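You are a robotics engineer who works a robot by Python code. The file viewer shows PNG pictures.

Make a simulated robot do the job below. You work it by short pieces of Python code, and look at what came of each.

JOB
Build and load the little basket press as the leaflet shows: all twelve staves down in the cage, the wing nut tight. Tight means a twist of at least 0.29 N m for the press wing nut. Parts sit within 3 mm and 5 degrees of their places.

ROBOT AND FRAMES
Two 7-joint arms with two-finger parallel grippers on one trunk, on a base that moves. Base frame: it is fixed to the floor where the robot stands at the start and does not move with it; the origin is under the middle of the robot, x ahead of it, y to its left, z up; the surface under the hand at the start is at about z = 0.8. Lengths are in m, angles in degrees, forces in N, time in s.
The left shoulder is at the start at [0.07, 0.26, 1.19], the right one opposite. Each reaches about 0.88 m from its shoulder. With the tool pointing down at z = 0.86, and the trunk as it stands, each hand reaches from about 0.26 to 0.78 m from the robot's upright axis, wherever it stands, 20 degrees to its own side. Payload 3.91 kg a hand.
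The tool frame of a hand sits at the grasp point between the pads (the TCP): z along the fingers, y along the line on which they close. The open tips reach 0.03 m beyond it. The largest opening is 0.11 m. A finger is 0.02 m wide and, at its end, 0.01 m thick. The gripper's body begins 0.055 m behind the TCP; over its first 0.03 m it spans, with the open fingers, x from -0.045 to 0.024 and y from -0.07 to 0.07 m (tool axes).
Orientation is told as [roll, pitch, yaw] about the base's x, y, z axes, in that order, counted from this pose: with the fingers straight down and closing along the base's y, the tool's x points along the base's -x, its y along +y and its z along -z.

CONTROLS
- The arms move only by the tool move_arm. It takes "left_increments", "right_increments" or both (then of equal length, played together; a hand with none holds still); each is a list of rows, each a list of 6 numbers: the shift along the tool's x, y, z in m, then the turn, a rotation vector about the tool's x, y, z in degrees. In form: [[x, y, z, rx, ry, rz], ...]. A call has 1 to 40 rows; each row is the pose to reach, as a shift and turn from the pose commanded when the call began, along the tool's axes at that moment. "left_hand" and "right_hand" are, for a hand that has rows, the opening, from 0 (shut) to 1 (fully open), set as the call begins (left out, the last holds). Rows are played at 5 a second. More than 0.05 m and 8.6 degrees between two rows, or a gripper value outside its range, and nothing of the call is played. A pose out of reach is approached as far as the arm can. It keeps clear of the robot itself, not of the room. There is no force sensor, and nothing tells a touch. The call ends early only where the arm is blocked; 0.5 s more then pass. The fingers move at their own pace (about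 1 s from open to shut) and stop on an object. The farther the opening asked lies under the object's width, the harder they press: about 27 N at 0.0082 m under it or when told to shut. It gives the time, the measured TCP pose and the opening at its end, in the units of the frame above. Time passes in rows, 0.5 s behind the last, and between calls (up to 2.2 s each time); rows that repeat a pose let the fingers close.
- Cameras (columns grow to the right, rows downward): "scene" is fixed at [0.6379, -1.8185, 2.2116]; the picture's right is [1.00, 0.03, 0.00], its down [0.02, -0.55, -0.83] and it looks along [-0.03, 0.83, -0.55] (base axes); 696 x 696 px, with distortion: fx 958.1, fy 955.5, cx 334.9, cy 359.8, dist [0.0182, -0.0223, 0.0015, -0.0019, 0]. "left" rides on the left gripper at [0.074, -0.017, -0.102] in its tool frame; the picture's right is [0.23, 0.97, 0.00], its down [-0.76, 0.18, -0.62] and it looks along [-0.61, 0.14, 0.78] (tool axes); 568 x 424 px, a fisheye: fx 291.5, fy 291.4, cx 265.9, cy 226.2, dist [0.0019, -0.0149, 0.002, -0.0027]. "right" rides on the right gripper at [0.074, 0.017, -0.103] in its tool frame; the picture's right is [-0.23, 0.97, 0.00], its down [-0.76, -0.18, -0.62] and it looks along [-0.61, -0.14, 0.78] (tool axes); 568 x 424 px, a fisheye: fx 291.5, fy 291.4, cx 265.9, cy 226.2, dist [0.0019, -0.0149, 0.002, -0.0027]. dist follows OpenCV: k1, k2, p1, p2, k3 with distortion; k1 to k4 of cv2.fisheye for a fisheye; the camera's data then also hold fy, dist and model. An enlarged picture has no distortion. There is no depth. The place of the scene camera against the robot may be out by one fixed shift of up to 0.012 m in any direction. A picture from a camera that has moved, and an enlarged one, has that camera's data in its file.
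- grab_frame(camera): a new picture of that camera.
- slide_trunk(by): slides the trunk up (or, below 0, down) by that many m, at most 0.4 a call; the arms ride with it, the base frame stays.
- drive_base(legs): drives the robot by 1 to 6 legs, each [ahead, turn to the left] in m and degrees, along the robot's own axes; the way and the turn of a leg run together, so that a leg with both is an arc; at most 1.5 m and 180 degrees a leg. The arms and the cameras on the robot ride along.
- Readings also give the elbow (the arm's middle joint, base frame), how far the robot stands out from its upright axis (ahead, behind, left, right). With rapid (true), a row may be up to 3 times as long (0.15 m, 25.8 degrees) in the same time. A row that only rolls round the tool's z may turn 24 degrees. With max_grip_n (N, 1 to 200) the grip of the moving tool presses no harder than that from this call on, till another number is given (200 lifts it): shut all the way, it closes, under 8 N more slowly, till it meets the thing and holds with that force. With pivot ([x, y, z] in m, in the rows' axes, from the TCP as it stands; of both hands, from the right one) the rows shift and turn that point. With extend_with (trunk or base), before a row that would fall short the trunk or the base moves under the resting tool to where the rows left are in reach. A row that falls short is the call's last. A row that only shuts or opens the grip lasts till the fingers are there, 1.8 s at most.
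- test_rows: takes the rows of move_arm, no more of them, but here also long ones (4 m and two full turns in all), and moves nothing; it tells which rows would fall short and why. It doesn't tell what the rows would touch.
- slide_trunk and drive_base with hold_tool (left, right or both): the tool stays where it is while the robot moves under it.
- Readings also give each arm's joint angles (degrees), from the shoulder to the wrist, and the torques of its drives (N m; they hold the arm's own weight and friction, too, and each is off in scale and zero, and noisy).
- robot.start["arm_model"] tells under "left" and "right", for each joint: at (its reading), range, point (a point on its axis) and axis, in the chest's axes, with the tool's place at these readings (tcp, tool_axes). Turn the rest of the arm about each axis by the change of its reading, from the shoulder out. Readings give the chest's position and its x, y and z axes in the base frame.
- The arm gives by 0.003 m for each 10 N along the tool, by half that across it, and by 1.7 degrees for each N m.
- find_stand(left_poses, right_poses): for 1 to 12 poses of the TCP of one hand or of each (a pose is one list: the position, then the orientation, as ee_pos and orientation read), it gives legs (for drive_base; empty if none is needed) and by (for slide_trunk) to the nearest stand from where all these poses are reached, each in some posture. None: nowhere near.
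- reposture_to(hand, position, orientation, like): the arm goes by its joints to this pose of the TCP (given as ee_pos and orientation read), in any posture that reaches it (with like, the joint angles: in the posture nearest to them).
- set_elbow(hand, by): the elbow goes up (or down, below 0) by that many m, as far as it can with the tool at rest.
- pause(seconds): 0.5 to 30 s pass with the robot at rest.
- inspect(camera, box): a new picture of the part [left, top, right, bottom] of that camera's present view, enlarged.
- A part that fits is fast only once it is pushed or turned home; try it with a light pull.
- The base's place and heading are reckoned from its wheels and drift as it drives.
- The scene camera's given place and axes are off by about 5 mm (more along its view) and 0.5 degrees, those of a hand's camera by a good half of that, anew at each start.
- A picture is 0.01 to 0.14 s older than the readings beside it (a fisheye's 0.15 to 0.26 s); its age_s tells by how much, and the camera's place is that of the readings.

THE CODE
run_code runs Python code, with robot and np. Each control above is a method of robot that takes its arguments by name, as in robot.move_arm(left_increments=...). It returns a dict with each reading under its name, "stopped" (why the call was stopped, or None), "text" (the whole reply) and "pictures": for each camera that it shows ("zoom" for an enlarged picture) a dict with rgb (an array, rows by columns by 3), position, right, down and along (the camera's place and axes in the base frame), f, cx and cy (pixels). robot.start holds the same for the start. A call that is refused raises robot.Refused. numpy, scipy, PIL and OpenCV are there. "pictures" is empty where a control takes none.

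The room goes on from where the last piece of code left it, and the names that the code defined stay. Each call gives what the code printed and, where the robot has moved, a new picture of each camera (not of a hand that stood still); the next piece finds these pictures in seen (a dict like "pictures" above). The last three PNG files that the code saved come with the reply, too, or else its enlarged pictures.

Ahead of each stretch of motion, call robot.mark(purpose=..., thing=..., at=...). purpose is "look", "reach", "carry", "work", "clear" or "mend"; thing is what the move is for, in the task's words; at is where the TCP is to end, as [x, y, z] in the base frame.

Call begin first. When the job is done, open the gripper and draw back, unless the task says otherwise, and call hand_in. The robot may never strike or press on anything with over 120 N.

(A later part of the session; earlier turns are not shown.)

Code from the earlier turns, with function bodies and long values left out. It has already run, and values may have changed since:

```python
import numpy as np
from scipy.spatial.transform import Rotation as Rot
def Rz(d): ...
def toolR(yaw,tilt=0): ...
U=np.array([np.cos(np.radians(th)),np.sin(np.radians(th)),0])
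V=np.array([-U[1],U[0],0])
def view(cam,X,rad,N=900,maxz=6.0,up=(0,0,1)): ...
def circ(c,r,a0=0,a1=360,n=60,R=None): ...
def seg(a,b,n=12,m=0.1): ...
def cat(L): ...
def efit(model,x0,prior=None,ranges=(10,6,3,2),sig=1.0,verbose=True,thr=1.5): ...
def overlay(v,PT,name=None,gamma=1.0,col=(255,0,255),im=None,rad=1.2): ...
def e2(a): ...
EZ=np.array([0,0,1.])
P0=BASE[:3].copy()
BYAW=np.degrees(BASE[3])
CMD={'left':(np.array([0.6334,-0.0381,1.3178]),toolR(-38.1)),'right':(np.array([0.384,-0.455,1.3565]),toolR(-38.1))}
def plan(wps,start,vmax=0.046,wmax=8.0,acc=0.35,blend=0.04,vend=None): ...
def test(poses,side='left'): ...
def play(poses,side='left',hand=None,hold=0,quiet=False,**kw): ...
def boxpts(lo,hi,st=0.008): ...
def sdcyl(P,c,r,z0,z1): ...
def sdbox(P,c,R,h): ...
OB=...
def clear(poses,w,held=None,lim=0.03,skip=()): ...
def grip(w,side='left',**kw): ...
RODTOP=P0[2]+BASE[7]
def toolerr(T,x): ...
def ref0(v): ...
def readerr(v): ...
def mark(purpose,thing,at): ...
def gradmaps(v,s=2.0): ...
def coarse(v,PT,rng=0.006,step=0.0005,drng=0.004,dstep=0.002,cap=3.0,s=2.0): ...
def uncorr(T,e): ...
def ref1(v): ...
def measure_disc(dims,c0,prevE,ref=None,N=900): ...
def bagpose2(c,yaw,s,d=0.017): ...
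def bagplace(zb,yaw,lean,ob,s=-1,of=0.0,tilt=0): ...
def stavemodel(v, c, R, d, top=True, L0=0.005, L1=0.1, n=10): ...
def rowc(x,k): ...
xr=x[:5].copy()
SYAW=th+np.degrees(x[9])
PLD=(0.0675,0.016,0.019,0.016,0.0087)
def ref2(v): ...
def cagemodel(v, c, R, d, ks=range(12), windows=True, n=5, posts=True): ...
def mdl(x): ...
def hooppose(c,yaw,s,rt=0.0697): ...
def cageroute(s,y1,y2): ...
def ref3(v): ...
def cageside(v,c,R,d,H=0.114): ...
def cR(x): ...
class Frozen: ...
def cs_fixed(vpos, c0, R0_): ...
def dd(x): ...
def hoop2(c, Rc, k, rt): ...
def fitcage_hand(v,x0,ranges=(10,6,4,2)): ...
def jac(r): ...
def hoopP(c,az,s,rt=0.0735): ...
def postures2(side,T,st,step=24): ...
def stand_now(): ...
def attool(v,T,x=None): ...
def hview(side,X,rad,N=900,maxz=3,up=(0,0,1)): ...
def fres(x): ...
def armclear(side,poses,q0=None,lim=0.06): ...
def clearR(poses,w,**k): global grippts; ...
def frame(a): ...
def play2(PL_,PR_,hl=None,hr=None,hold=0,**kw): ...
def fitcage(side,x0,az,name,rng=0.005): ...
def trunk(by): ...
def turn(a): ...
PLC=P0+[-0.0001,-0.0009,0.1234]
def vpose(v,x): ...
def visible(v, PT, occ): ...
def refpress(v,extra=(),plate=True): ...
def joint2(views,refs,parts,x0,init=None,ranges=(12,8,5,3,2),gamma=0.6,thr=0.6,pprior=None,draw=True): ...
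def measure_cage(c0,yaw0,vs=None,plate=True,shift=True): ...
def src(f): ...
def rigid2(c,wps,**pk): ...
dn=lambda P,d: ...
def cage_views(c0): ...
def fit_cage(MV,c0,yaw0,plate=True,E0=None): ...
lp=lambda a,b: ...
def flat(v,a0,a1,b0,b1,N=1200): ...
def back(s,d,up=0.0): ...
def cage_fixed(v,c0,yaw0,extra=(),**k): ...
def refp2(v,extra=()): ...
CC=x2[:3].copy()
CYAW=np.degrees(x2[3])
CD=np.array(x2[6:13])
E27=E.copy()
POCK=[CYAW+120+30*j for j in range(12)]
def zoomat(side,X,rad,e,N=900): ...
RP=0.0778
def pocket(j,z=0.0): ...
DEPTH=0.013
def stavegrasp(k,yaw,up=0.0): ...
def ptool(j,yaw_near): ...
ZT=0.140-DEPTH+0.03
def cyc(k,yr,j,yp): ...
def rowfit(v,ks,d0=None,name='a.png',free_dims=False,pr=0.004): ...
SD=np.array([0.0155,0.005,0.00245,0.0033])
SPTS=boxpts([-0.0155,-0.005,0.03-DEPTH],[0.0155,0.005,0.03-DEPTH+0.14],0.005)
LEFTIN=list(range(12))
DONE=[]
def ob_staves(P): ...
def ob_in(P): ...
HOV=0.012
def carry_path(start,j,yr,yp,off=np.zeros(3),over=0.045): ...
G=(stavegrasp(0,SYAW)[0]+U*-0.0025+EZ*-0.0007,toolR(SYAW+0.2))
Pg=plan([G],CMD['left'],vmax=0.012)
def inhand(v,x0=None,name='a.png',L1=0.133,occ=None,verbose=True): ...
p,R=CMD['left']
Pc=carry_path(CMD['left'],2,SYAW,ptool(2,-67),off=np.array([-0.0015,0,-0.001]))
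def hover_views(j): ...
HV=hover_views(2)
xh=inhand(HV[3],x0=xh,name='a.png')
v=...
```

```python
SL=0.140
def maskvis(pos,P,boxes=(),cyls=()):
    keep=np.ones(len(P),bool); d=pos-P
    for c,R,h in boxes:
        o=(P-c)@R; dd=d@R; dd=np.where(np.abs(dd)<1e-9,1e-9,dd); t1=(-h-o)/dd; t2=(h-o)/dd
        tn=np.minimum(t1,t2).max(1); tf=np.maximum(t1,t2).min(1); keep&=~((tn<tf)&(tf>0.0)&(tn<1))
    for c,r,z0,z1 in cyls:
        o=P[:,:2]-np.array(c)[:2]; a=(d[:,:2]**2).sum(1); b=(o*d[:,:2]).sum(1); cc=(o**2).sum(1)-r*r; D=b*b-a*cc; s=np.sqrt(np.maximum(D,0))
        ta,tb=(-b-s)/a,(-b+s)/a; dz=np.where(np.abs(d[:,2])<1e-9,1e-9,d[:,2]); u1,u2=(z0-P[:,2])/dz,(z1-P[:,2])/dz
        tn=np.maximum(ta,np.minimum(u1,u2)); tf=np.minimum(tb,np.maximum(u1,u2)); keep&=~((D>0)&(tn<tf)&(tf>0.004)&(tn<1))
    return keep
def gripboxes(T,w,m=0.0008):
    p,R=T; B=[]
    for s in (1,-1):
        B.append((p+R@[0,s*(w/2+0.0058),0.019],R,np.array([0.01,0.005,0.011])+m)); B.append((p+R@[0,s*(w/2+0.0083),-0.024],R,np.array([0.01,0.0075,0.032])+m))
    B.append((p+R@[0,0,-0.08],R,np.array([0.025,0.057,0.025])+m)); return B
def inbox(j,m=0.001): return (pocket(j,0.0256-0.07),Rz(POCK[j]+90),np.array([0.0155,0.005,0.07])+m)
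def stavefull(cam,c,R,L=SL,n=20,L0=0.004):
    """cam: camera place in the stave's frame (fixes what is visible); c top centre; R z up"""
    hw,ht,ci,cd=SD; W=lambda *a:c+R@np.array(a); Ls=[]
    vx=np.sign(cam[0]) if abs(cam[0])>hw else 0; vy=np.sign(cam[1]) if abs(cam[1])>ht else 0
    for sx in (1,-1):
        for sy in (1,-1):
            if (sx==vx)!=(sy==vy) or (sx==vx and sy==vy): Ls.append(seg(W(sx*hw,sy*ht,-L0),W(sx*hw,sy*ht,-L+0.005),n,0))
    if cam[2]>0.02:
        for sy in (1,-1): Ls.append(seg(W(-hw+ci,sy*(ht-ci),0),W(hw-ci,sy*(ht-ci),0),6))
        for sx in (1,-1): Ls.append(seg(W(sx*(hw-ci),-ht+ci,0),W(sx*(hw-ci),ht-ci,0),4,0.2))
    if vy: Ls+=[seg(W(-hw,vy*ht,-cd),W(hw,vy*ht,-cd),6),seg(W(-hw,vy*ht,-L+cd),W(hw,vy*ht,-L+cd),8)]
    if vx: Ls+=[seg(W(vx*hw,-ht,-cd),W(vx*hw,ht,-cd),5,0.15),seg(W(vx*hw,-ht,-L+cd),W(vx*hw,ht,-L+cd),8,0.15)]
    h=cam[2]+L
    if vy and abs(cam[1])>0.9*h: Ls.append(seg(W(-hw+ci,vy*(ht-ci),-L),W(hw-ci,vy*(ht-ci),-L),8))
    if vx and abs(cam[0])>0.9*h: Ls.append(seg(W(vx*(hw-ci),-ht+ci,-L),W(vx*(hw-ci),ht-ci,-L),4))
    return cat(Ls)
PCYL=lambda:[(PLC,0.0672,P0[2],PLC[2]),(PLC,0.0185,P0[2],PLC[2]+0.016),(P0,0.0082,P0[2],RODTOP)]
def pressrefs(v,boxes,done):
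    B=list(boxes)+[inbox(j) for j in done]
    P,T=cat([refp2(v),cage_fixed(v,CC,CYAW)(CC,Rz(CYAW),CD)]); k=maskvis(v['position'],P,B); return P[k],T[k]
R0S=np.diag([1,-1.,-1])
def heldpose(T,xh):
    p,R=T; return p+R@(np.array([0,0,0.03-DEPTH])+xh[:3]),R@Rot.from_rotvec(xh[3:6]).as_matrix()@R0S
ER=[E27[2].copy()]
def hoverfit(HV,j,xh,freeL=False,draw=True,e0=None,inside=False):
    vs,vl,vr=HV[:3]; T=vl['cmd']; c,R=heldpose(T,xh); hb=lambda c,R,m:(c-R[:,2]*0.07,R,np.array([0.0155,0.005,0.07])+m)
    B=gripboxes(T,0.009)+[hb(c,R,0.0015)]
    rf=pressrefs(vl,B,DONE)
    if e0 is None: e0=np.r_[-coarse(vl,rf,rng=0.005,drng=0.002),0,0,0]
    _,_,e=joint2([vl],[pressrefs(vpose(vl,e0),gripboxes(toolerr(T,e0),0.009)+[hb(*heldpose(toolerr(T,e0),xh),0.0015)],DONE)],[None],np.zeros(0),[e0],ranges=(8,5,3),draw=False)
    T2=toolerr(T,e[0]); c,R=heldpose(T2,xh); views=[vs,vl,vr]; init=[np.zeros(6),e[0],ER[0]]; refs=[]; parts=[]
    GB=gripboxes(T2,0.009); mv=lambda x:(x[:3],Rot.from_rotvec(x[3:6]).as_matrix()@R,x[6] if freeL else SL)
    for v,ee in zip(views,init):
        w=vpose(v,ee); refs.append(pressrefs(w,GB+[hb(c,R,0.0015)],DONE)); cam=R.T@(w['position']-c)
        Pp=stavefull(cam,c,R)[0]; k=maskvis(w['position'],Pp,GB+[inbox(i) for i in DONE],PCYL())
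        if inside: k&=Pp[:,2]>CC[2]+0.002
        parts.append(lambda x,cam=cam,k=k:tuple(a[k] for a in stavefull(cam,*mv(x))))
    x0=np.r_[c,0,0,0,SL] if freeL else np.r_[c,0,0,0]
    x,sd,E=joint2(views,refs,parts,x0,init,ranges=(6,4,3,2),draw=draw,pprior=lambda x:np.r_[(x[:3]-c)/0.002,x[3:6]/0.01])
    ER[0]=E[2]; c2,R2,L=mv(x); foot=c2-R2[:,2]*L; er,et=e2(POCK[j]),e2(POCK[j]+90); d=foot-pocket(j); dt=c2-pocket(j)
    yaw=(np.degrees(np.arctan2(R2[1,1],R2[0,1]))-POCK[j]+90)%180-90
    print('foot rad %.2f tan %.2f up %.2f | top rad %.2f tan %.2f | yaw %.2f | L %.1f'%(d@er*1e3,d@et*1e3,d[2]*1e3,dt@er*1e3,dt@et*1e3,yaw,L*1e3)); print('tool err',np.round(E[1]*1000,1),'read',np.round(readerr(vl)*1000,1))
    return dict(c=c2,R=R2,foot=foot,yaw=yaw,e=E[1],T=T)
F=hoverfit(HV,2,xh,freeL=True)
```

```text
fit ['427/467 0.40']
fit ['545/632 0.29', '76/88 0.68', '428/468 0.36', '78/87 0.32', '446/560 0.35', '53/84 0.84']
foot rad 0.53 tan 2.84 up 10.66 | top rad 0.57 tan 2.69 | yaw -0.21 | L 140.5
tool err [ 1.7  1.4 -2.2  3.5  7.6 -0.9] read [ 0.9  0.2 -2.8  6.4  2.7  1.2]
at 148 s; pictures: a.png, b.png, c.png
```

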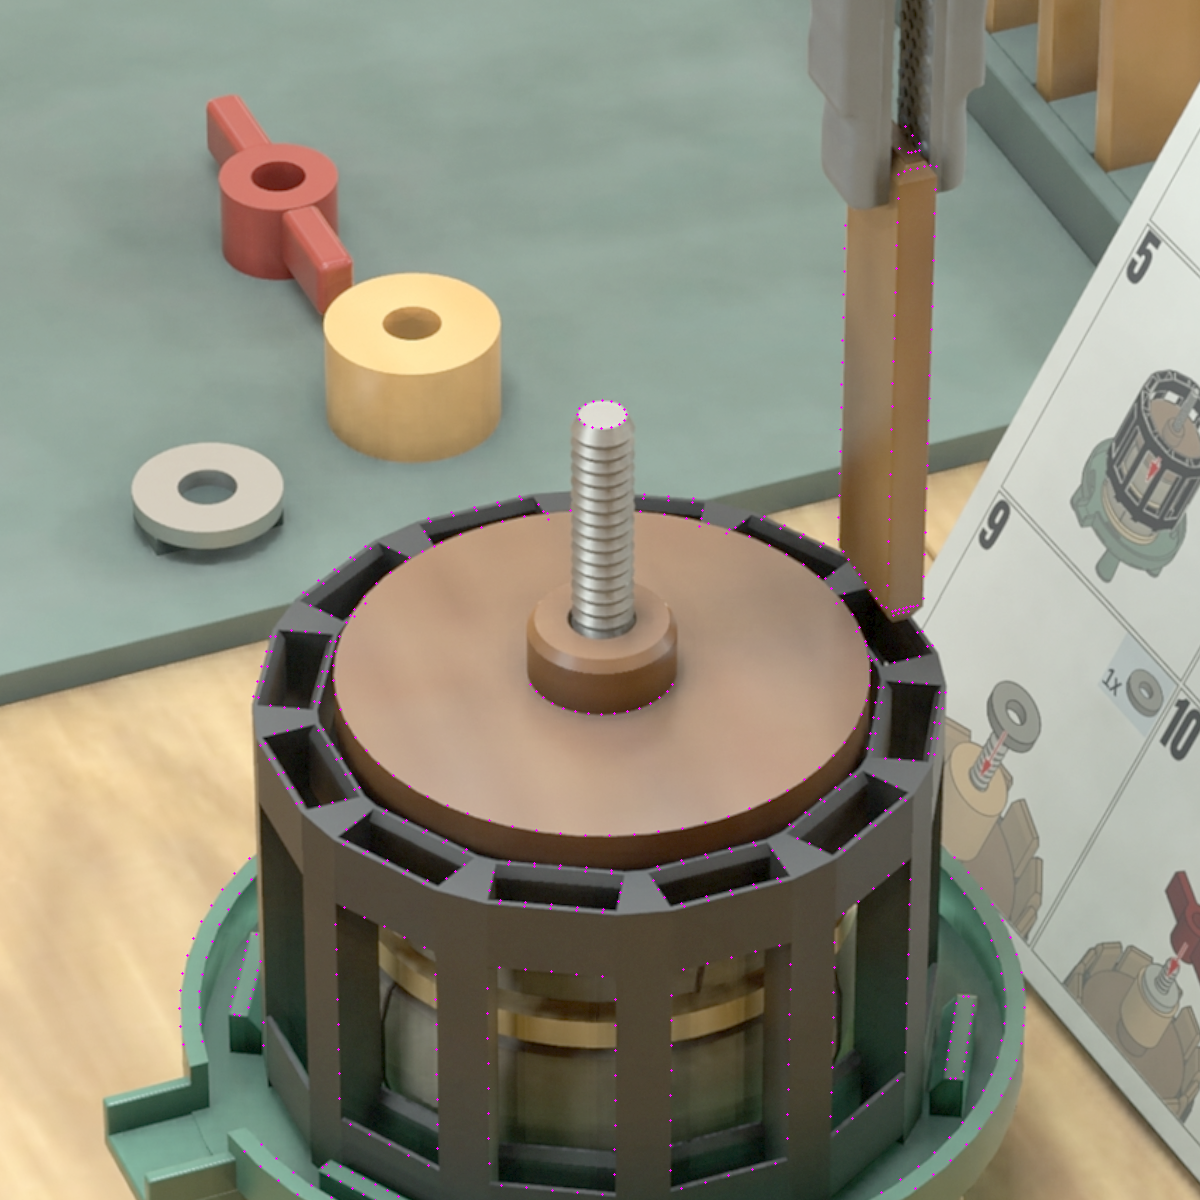

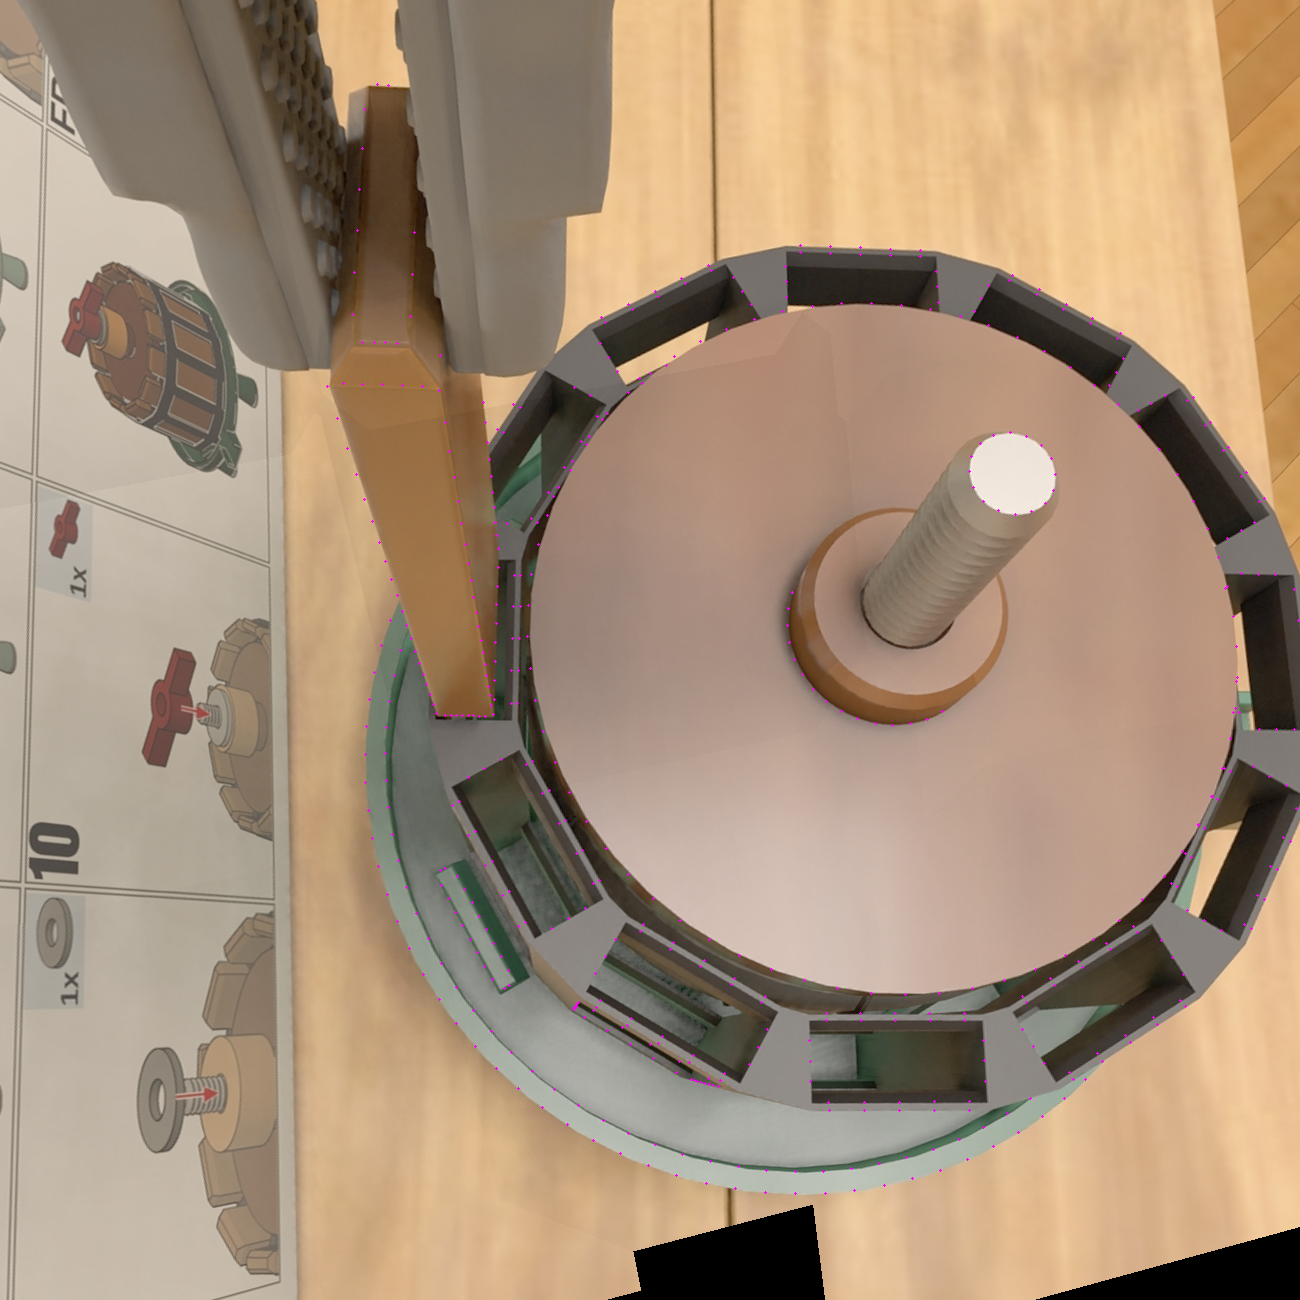

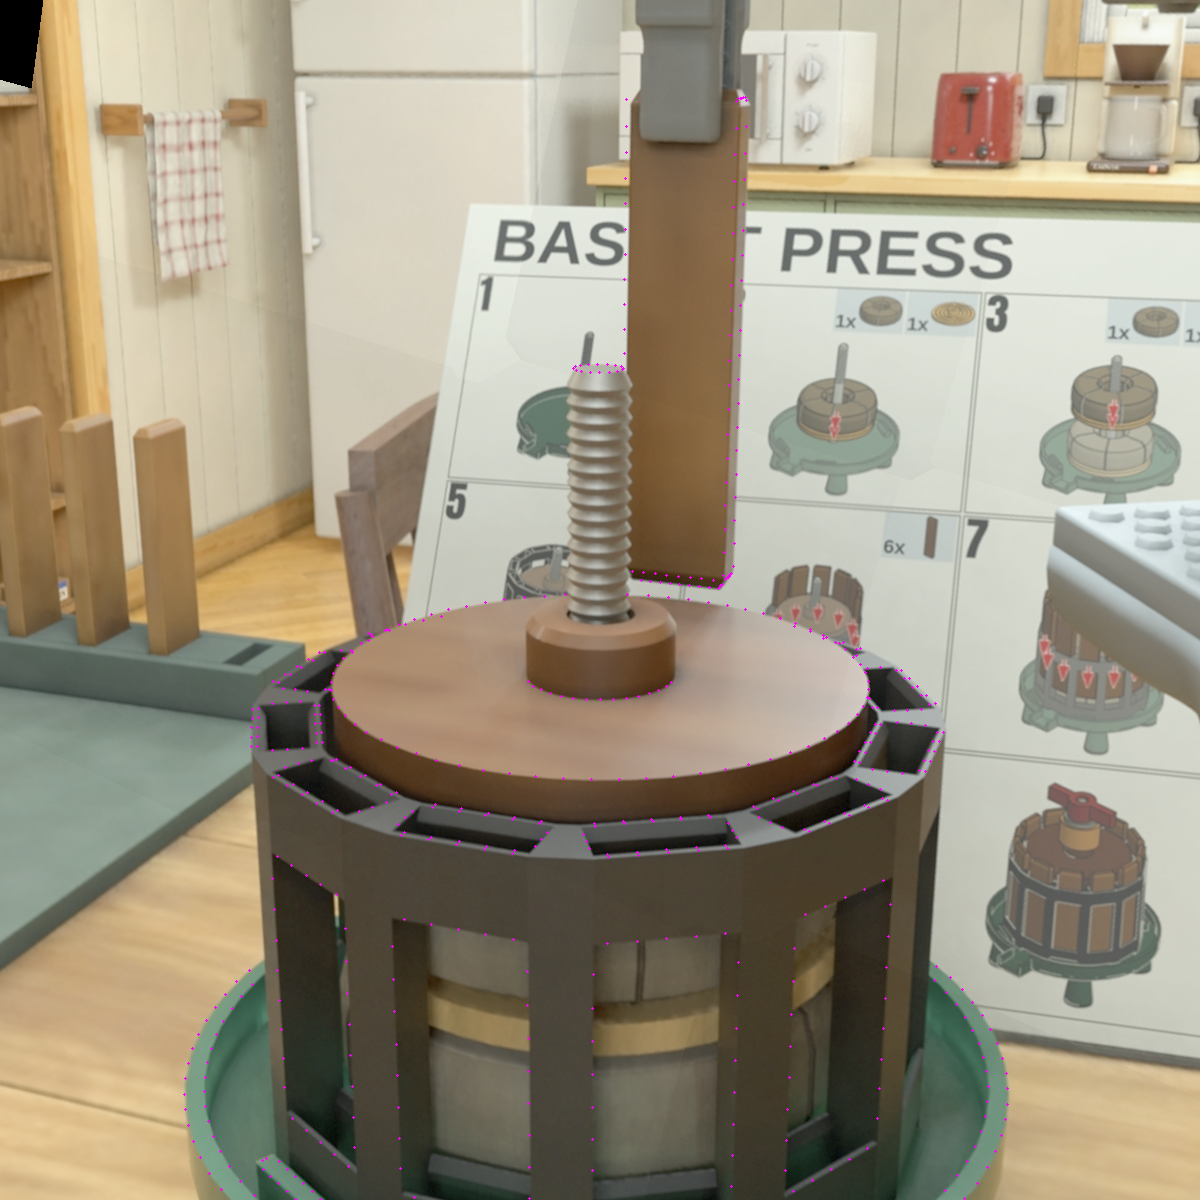

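```python
def corrected(F,j):
    """commanded pose that puts the stave plumb over pocket j at its present foot height"""
    p,R=F['T']; zs=F['R'][:,2]; ax=np.cross(zs,EZ); D=Rz(-F['yaw'])@Rot.from_rotvec(ax).as_matrix()
    foot=F['foot']; tgt=pocket(j)*[1,1,0]+EZ*foot[2]
    return tgt+D@(p-foot),D@R
Tc=corrected(F,2); up=F['foot'][2]-CC[2]
print((Tc[0]-CMD['left'][0])*1000)
P=plan([(Tc[0]-EZ*0.005,Tc[1],0.004),(Tc[0]-EZ*(up+0.006),Tc[1],0.006),(Tc[0]-EZ*(up+0.05),Tc[1],0.014)],CMD['left'],blend=0.002)
print(len(P)); play(P,'left')
HV=hover_views(2); xh2=inhand(HV[3],x0=xh,name=None,L1=0.08); F2=hoverfit(HV,2,xh2,inside=True,e0=F['e'])
```

```text
[ 0.5299 -2.6861  0.0018]
7
t 149.8 stopped None pos [ 0.6877 -0.1745  1.071 ] err mm [ 0.1  1.1 -0.9] rot [ 0.27  0.02 -0.04] w 0.0089
   q [97.5, 18.6, -125.3, 60.2, -64.1, 22.0, 105.1] tau [25.56, 0.79, 5.76, -3.32, 0.6, -0.03, -0.07] chest [0.0014, 0.0003, 1.3861]
fit ['76/91 0.34']
in hand [ 1.79 -0.44 -2.74] [-0.26 -0.32  0.65] sd [0.17 0.04 0.29] [0.06 0.21 0.08]
fit ['394/443 0.43']
fit ['534/624 0.29', '35/47 0.76', '406/446 0.42', '47/50 0.28', '452/560 0.32', '24/38 0.90']
foot rad 0.66 tan -1.51 up -45.32 | top rad -0.16 tan 0.25 | yaw -0.20 | L 140.0
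tool err [ 1.4  1.6  2.2  0.5  0.7 -3. ] read [ 0.1  1.1 -0.9  4.8  0.4 -0.7]
at 150 s; pictures: scene, left, a.png, b.png, c.png
```

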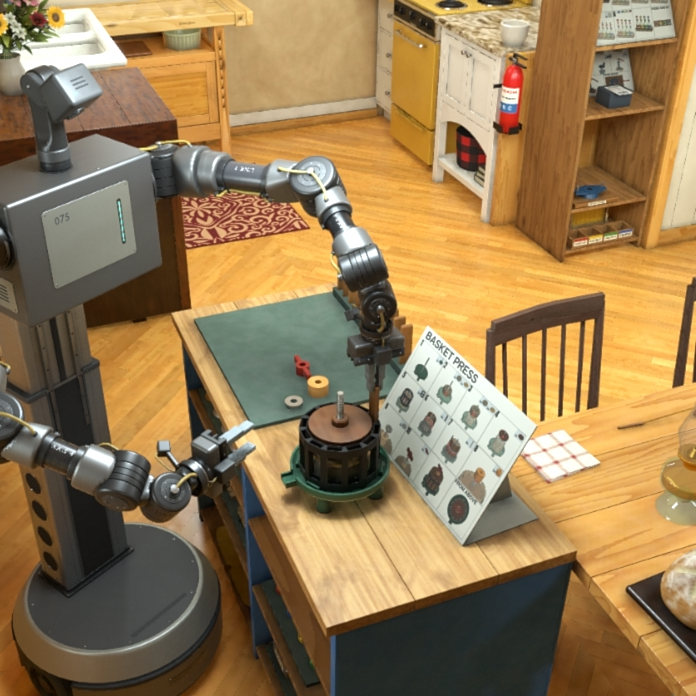

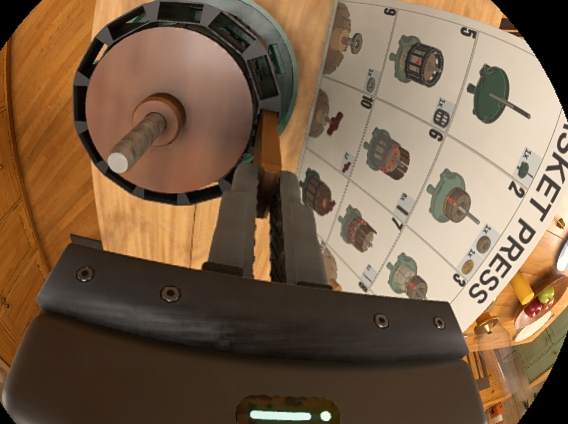

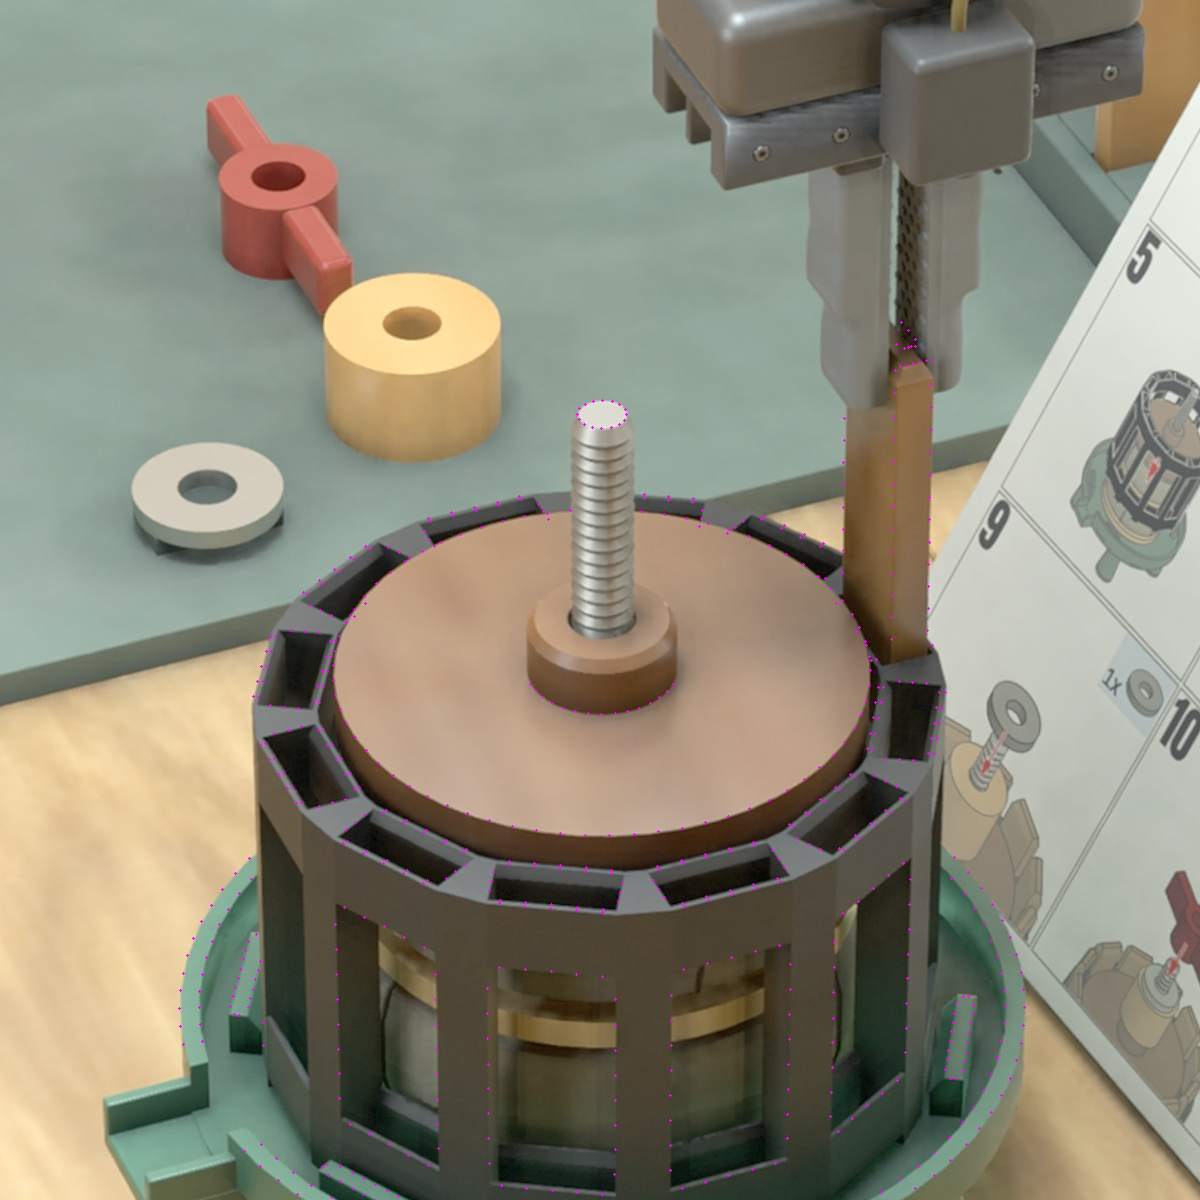

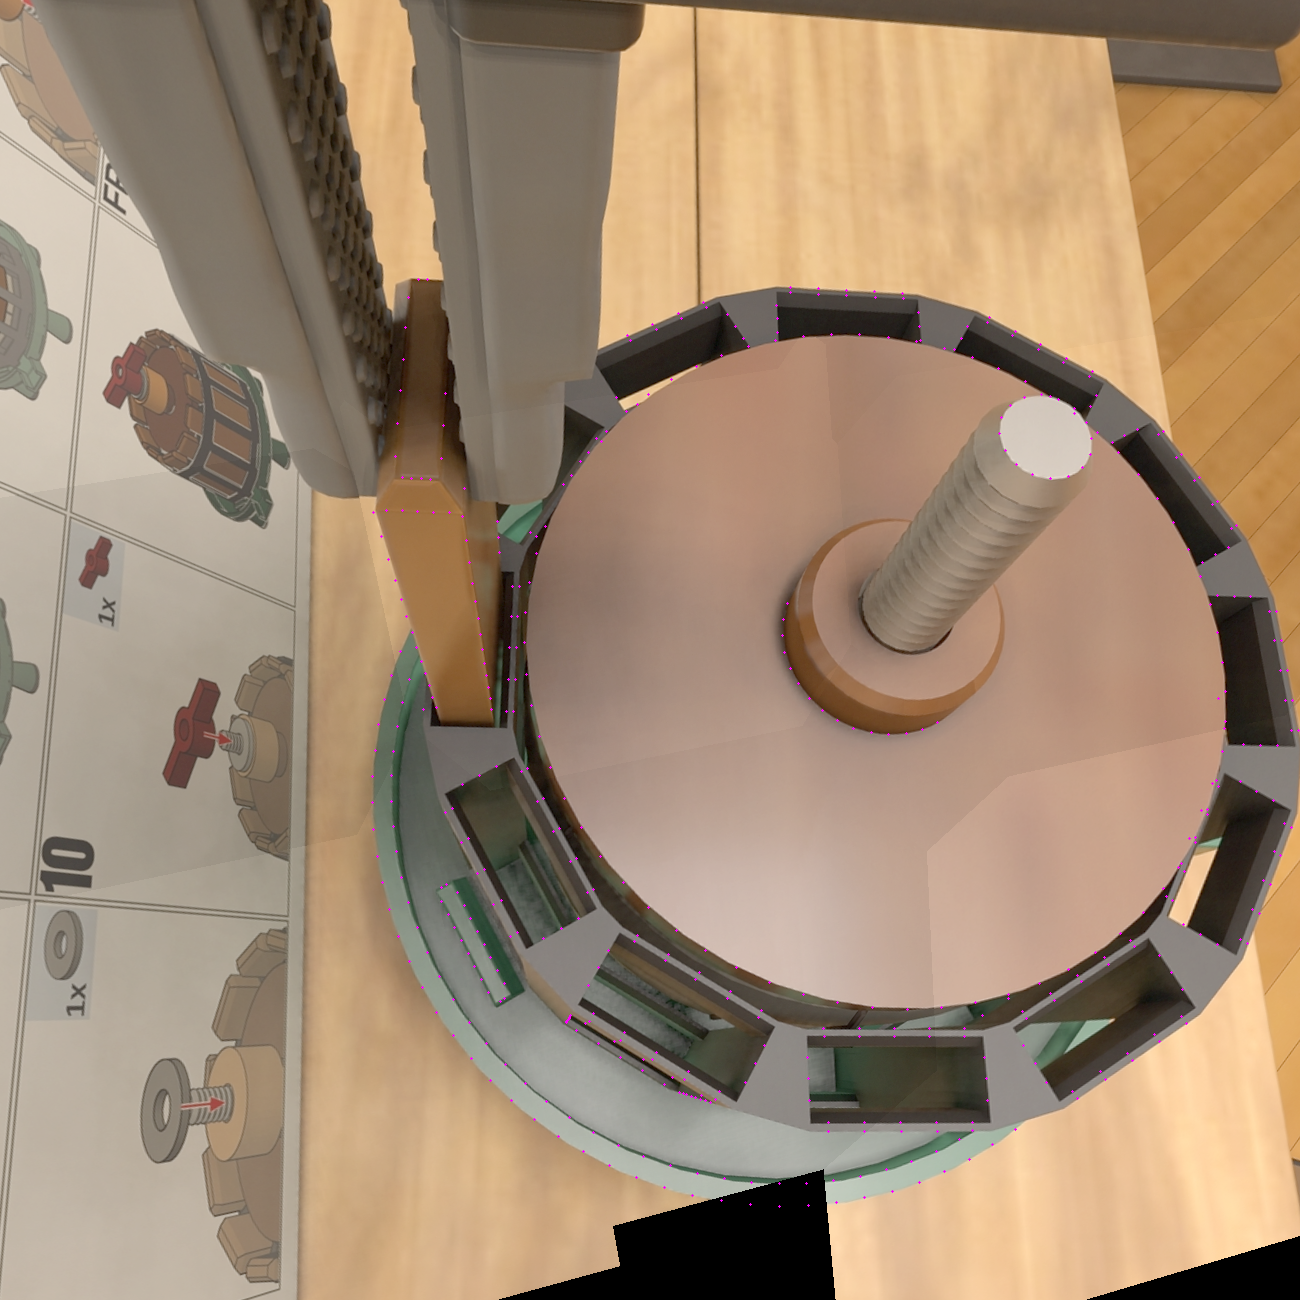

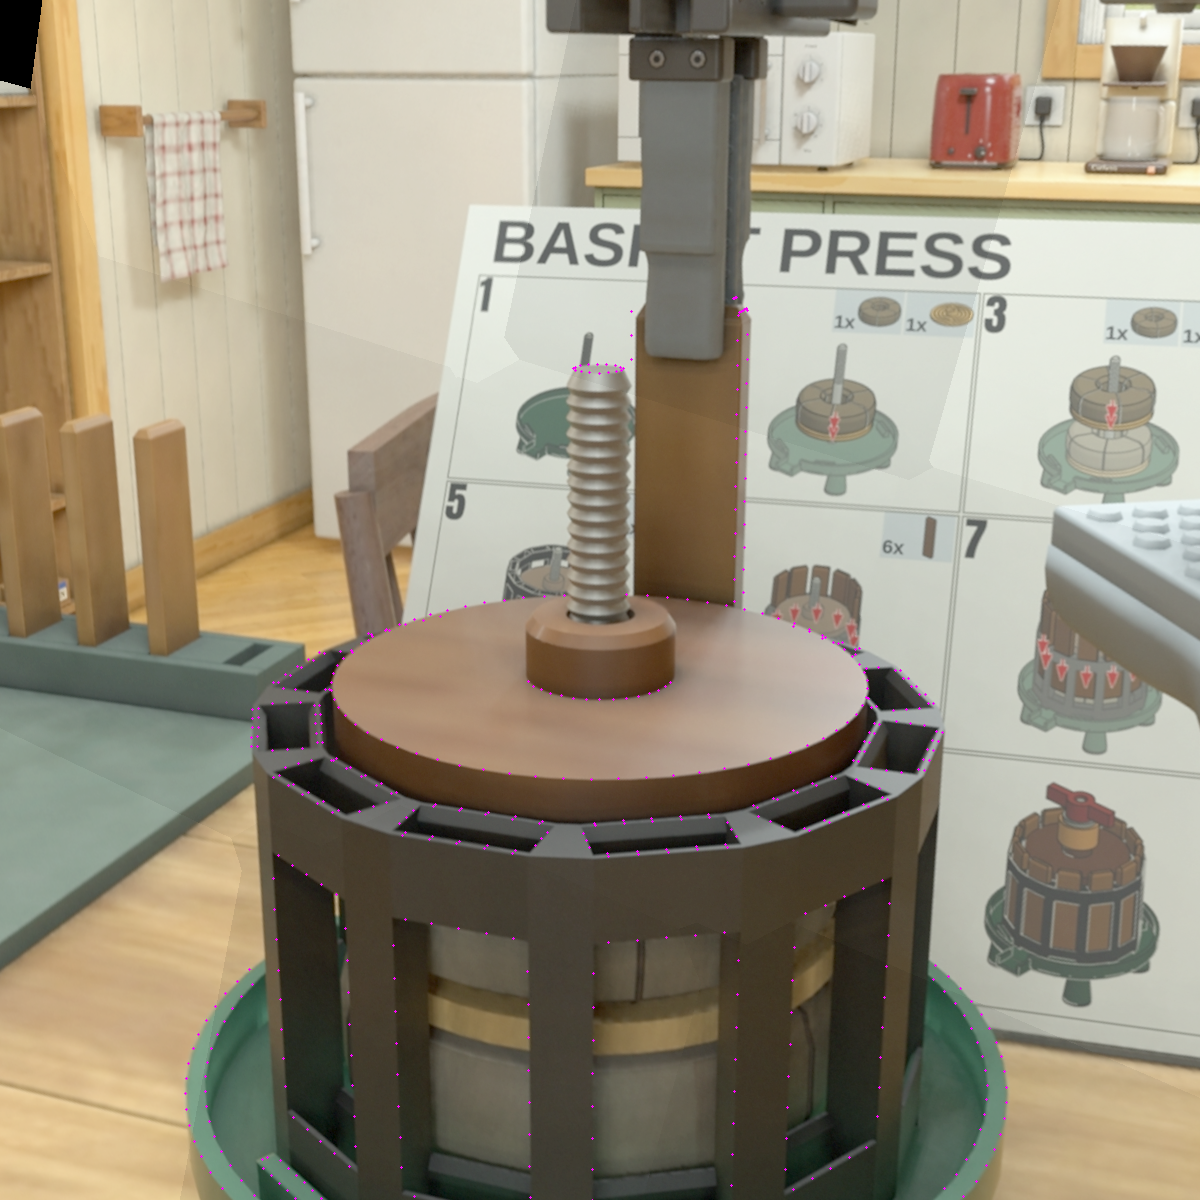

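```python
p,R=CMD['left']
P=plan([(p-EZ*0.058,R,0.014),(p-EZ*0.0672,R,0.006)],CMD['left'],blend=0.001); print(len(P)); play(P,'left')
def sideviews(j,rad=0.05):
    X=pocket(j,0.02); vr=hview('right',X,rad,N=900,maxz=6); vs=view('scene',X,rad,N=900); return vs,vpose(vr,ER[0])
vs,vr=sideviews(2)
for v,n in ((vs,'a'),(vr,'b')):
    c=pocket(2,0.0256); R_=Rz(POCK[2]+90); overlay(v,cat([stavefull(R_.T@(v['position']-c),c,R_),circ(PLC,PLD[0],n=150)]),n+'.png',0.7)
p,R=CMD['left']; v=hview('left',p+R@[0,0,0.03],0.04,N=1000,maxz=4,up=tuple(-R[:,0])); xh3=inhand(v,x0=xh2,name='c.png',L1=0.025)
```

```text
7
t 151.6 stopped None pos [ 0.6888 -0.175   1.0065] err mm [1.2 0.6 1.8] rot [ 0.13 -0.15 -0.14] w 0.0089
   q [89.9, 16.6, -125.7, 53.7, -59.8, 20.0, 103.3] tau [22.9, 0.99, 4.43, -2.33, 0.56, -0.03, 0.01] chest [0.0003, -0.0003, 1.3852]
fit ['84/91 0.25']
in hand [ 1.47 -0.26 -2.06] [-0.11 -1.23  0.83] sd [0.11 0.04 0.2 ] [0.11 0.24 0.06]
at 152 s; pictures: scene, left, a.png, b.png, c.png
```

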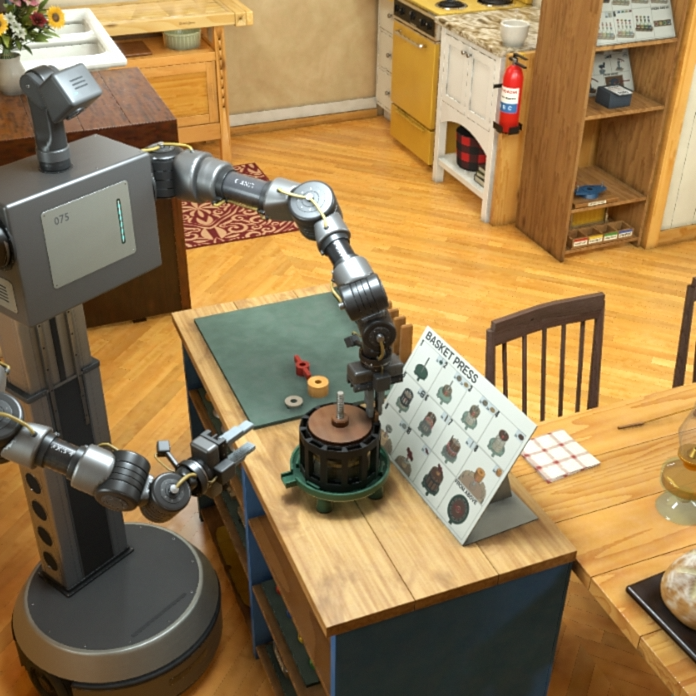

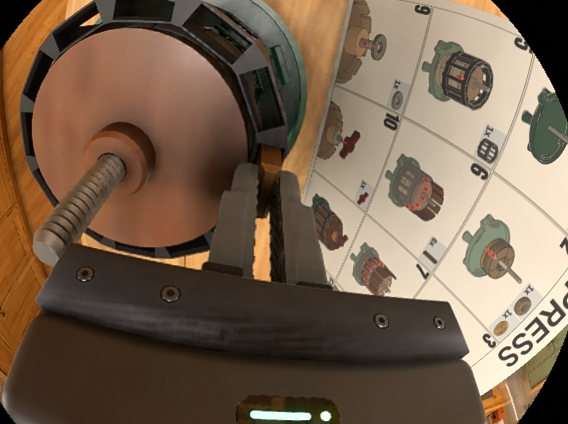

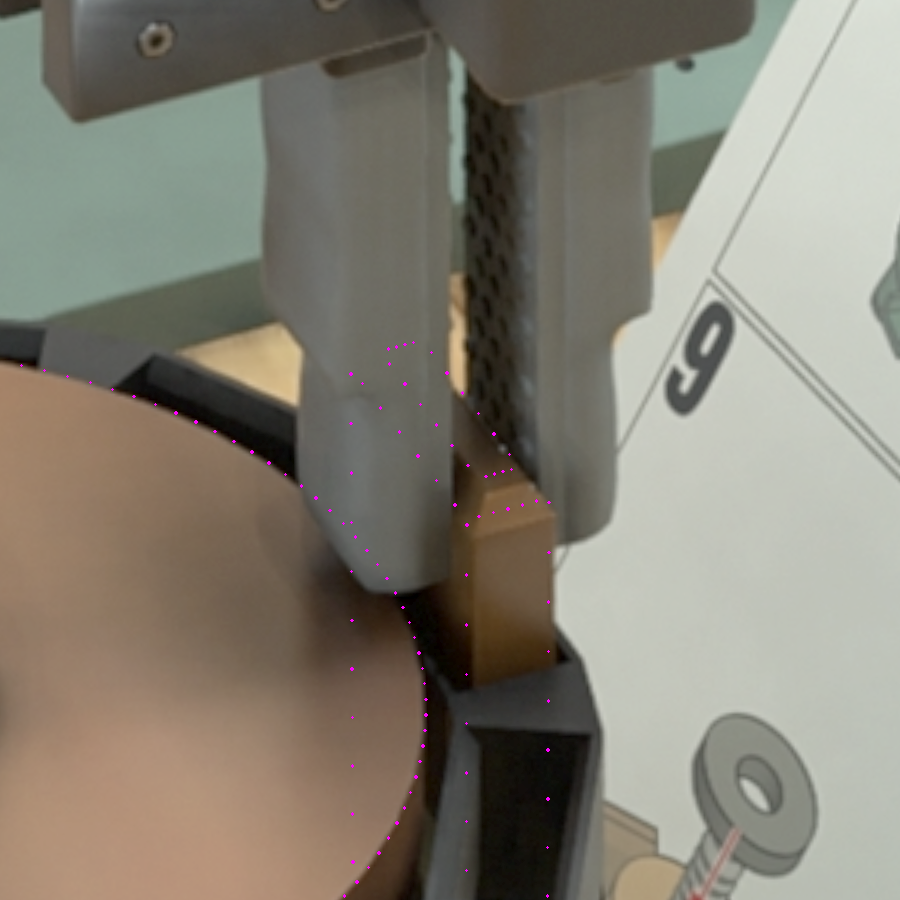

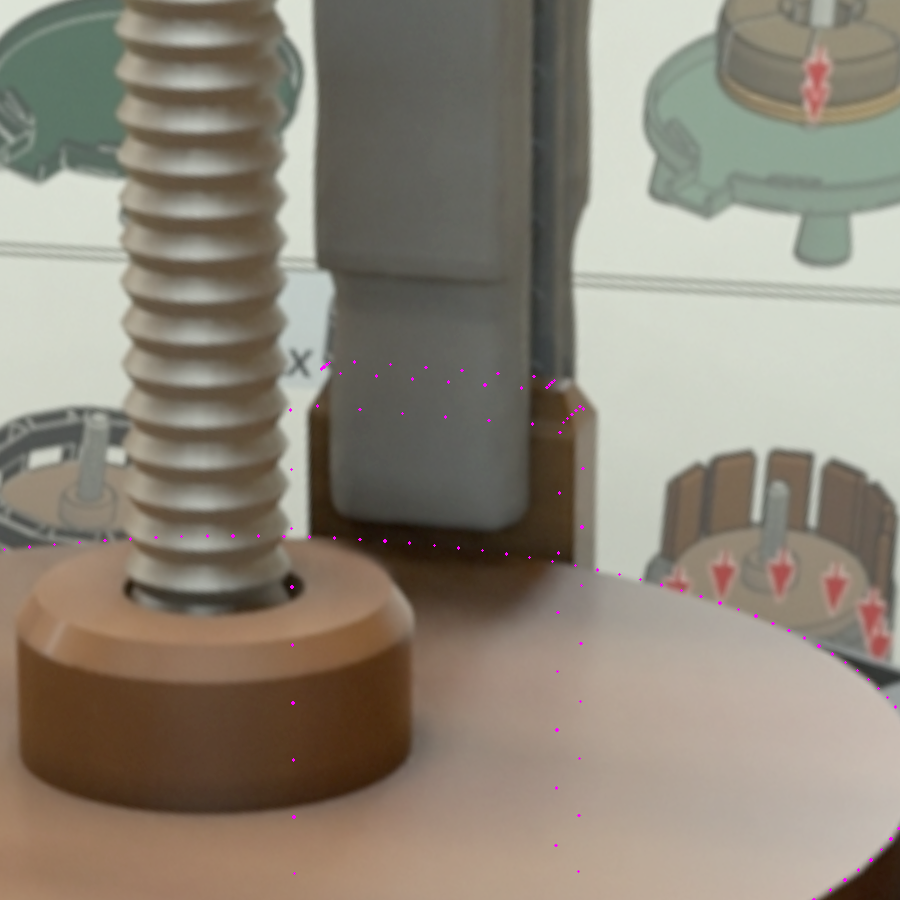

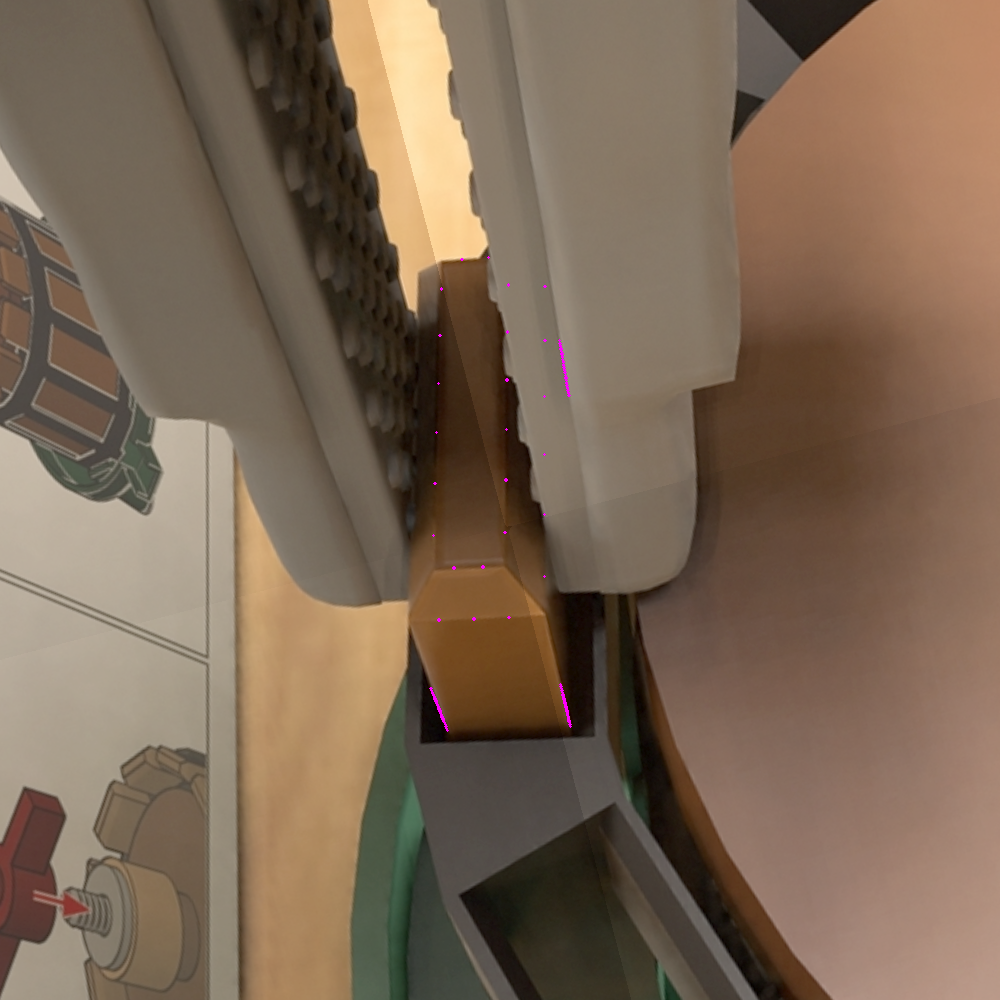

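```python
DONE.append(2)
GOFF=U*-0.0030+EZ*-0.0002
def yawof(R): return np.degrees(np.arctan2(-R[1,0],-R[0,0]))
def fetch_path(start,y0,k,yr,goff,over=0.0):
    p,R=start; g=stavegrasp(k,yr); g=(g[0]+goff,g[1]); a=p+EZ*0.055; b=g[0]+EZ*0.065
    if over:   # the straight way passes the rod: rise above it first
        a=p+EZ*over
    via=np.array([0.69,0.06,max(a[2],1.07)]); f=np.linalg.norm(via-a)/(np.linalg.norm(via-a)+np.linalg.norm(b-via))
    return plan([(p+EZ*0.02,R,0.02),(a,R),(via,toolR(y0+(yr-y0)*f)),(b,g[1]),(g[0]+EZ*0.02,g[1]),g+(0.012,)],start,blend=[0.003,0.016,0.12,0.022,0.003,0])
YR=SYAW-180+0.2
P=fetch_path(CMD['left'],ptool(2,-67),1,YR,GOFF)
Pc=carry_path(P[-1],1,YR,ptool(1,-97))
print(len(P),len(Pc),test((P+Pc)[::1][:40])); clear(P,0.025,lim=0.04); armclear('left',P+Pc,lim=0.1)
LEFTIN.remove(1); clear(Pc[3:],0.01,held=SPTS,lim=0.04); LEFTIN.append(1)
```

```text
18 18 every row is in reach
clear: {'finger-rod': (np.float64(38.3), 0), 'finger-stack': (np.float64(12.2), 0), 'finger-cage': (np.float64(21.2), 0), 'finger-in': (np.float64(5.5), 0), 'body-rod': (np.float64(22.4), 0), 'finger-staves': (np.float64(7.4), 16)} of 18
arm: {} [ 101.   11. -127.   47.  -70.   32.   69.] elbow [ 0.537 -0.026  1.44 ]
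clear: {'held-in': (np.float64(7.7), 13), 'held-stack': (np.float64(5.5), 14), 'held-cage': (np.float64(12.0), 14)} of 15
at 152 s; pictures: scene
```

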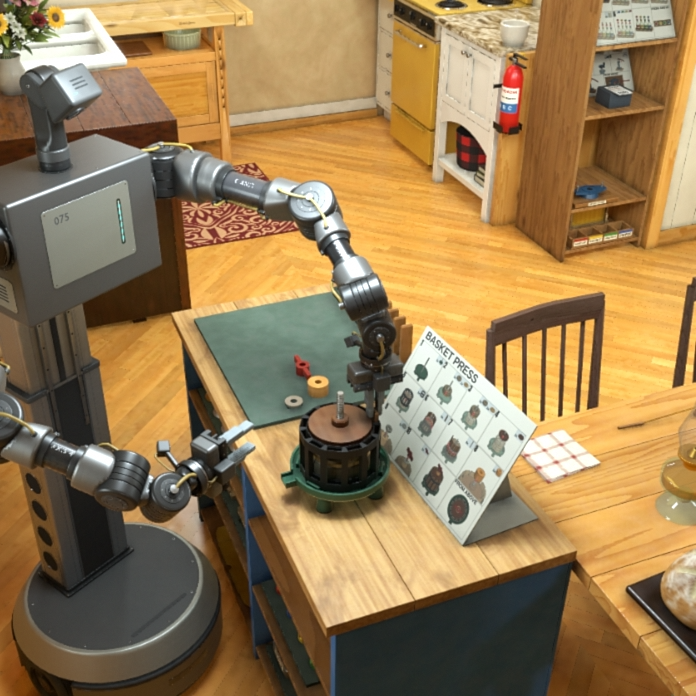

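```python
mark('clear','stave 1',CMD['left'][0]+EZ*0.055)
r=grip(0.22); assert r['left_width']>0.02
mark('reach','stave 2',P[-1][0])
play(P,'left')
def rackview(k):
    p,R=CMD['left']; ks=[i for i in range(k,min(k+3,12))]
    v=hview('left',rowc(xr,min(k+0.7,11))-EZ*0.05,0.11,N=1100,maxz=3,up=tuple(-R[:,0])); return v,ks
v,ks=rackview(1); x=rowfit(v,ks,name='c.png'); print('want goff',np.round([GOFF@U*1e3,GOFF@V*1e3,GOFF[2]*1e3],1),'read',readerr(v)*1000)
def checkpress(name=True,free=True):
    vs=view('scene',CC-EZ*0.02,0.14,N=1200); vr=hview('right',CC-EZ*0.02,0.15,N=1200,maxz=6); views=[vs,vr]; init=[np.zeros(6),ER[0]]; B=[inbox(j) for j in DONE]; refs=[]; parts=[]
    for v,e in zip(views,init):
        w=vpose(v,e); P,T=refp2(w); k=maskvis(w['position'],P,B); refs.append((P[k],T[k])); F=cage_fixed(w,CC,CYAW); k=maskvis(w['position'],F(CC,Rz(CYAW),CD)[0],B)
        parts.append(lambda x,F=F,k=k:tuple(a[k] for a in F(x[:3],Rz(np.degrees(x[3])),CD)))
    x,sd,E=joint2(views,refs,parts,np.r_[CC,np.radians(CYAW)],init,ranges=(6,4,3,2),draw=False); ER[0]=E[1]
    print('cage',np.round((x[:3]-P0)*1000,2),'yaw',round(np.degrees(x[3])-BYAW,2),'scene err',np.round(E[0][:3]*1000,2))
    if name:
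        for v,e,n,rf,pt in zip(views,E,'ab',refs,parts):
            w=vpose(v,e); L=[rf,pt(x)]
            for j in DONE:
                c=x[:3]+e2(POCK[j]+np.degrees(x[3])-CYAW)*RP+EZ*0.0256; R_=Rz(POCK[j]+90); P,T=stavefull(R_.T@(w['position']-c),c,R_,n=60); k=maskvis(w['position'],P,[inbox(i) for i in DONE if i!=j],PCYL())&(P[:,2]>CC[2]); L.append((P[k],T[k]))
            overlay(w,cat(L),n+'.png',0.7,rad=1.0)
    return x,views,E
xc,_,_=checkpress()
```

```text
t 152.1 stopped None pos [ 0.6886 -0.1758  1.004 ] err mm [ 1.  -0.2 -0.7] rot [ 0.13 -0.15 -0.04] w 0.0238
   q [89.8, 16.6, -125.7, 53.8, -59.7, 19.8, 103.3] tau [25.59, 2.18, 5.0, -2.74, 0.3, -0.03, -0.03] chest [-0.0006, 0.0005, 1.386]
t 156.1 stopped None pos [0.775  0.2353 0.9703] err mm [0.9 0.4 1.7] rot [ 0.45 -0.02 -0.15] w 0.0238
   q [83.5, 60.4, -121.9, 56.9, -55.9, 16.2, -25.9] tau [16.39, 4.66, 5.14, -2.03, 0.29, -0.08, 0.0] chest [0.0012, -0.0013, 1.3912]
fit ['144/165 0.39']
row off u,v,z [-2.74  0.5  -3.07] rot [-0.58  0.07  0.16] sd [0.07 0.04 0.09]
want goff [-3.   0.  -0.2] read [ 0.9065  0.3535  1.6952  7.798  -0.3389 -2.6641]
fit ['264/276 0.34', '322/349 0.30', '225/247 0.28', '288/313 0.42']
cage [ -0.36  -0.54 114.42] yaw -0.45 scene err [ 0.06 -0.25  0.16]
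at 156 s; pictures: scene, left, c.png, a.png, b.png
```

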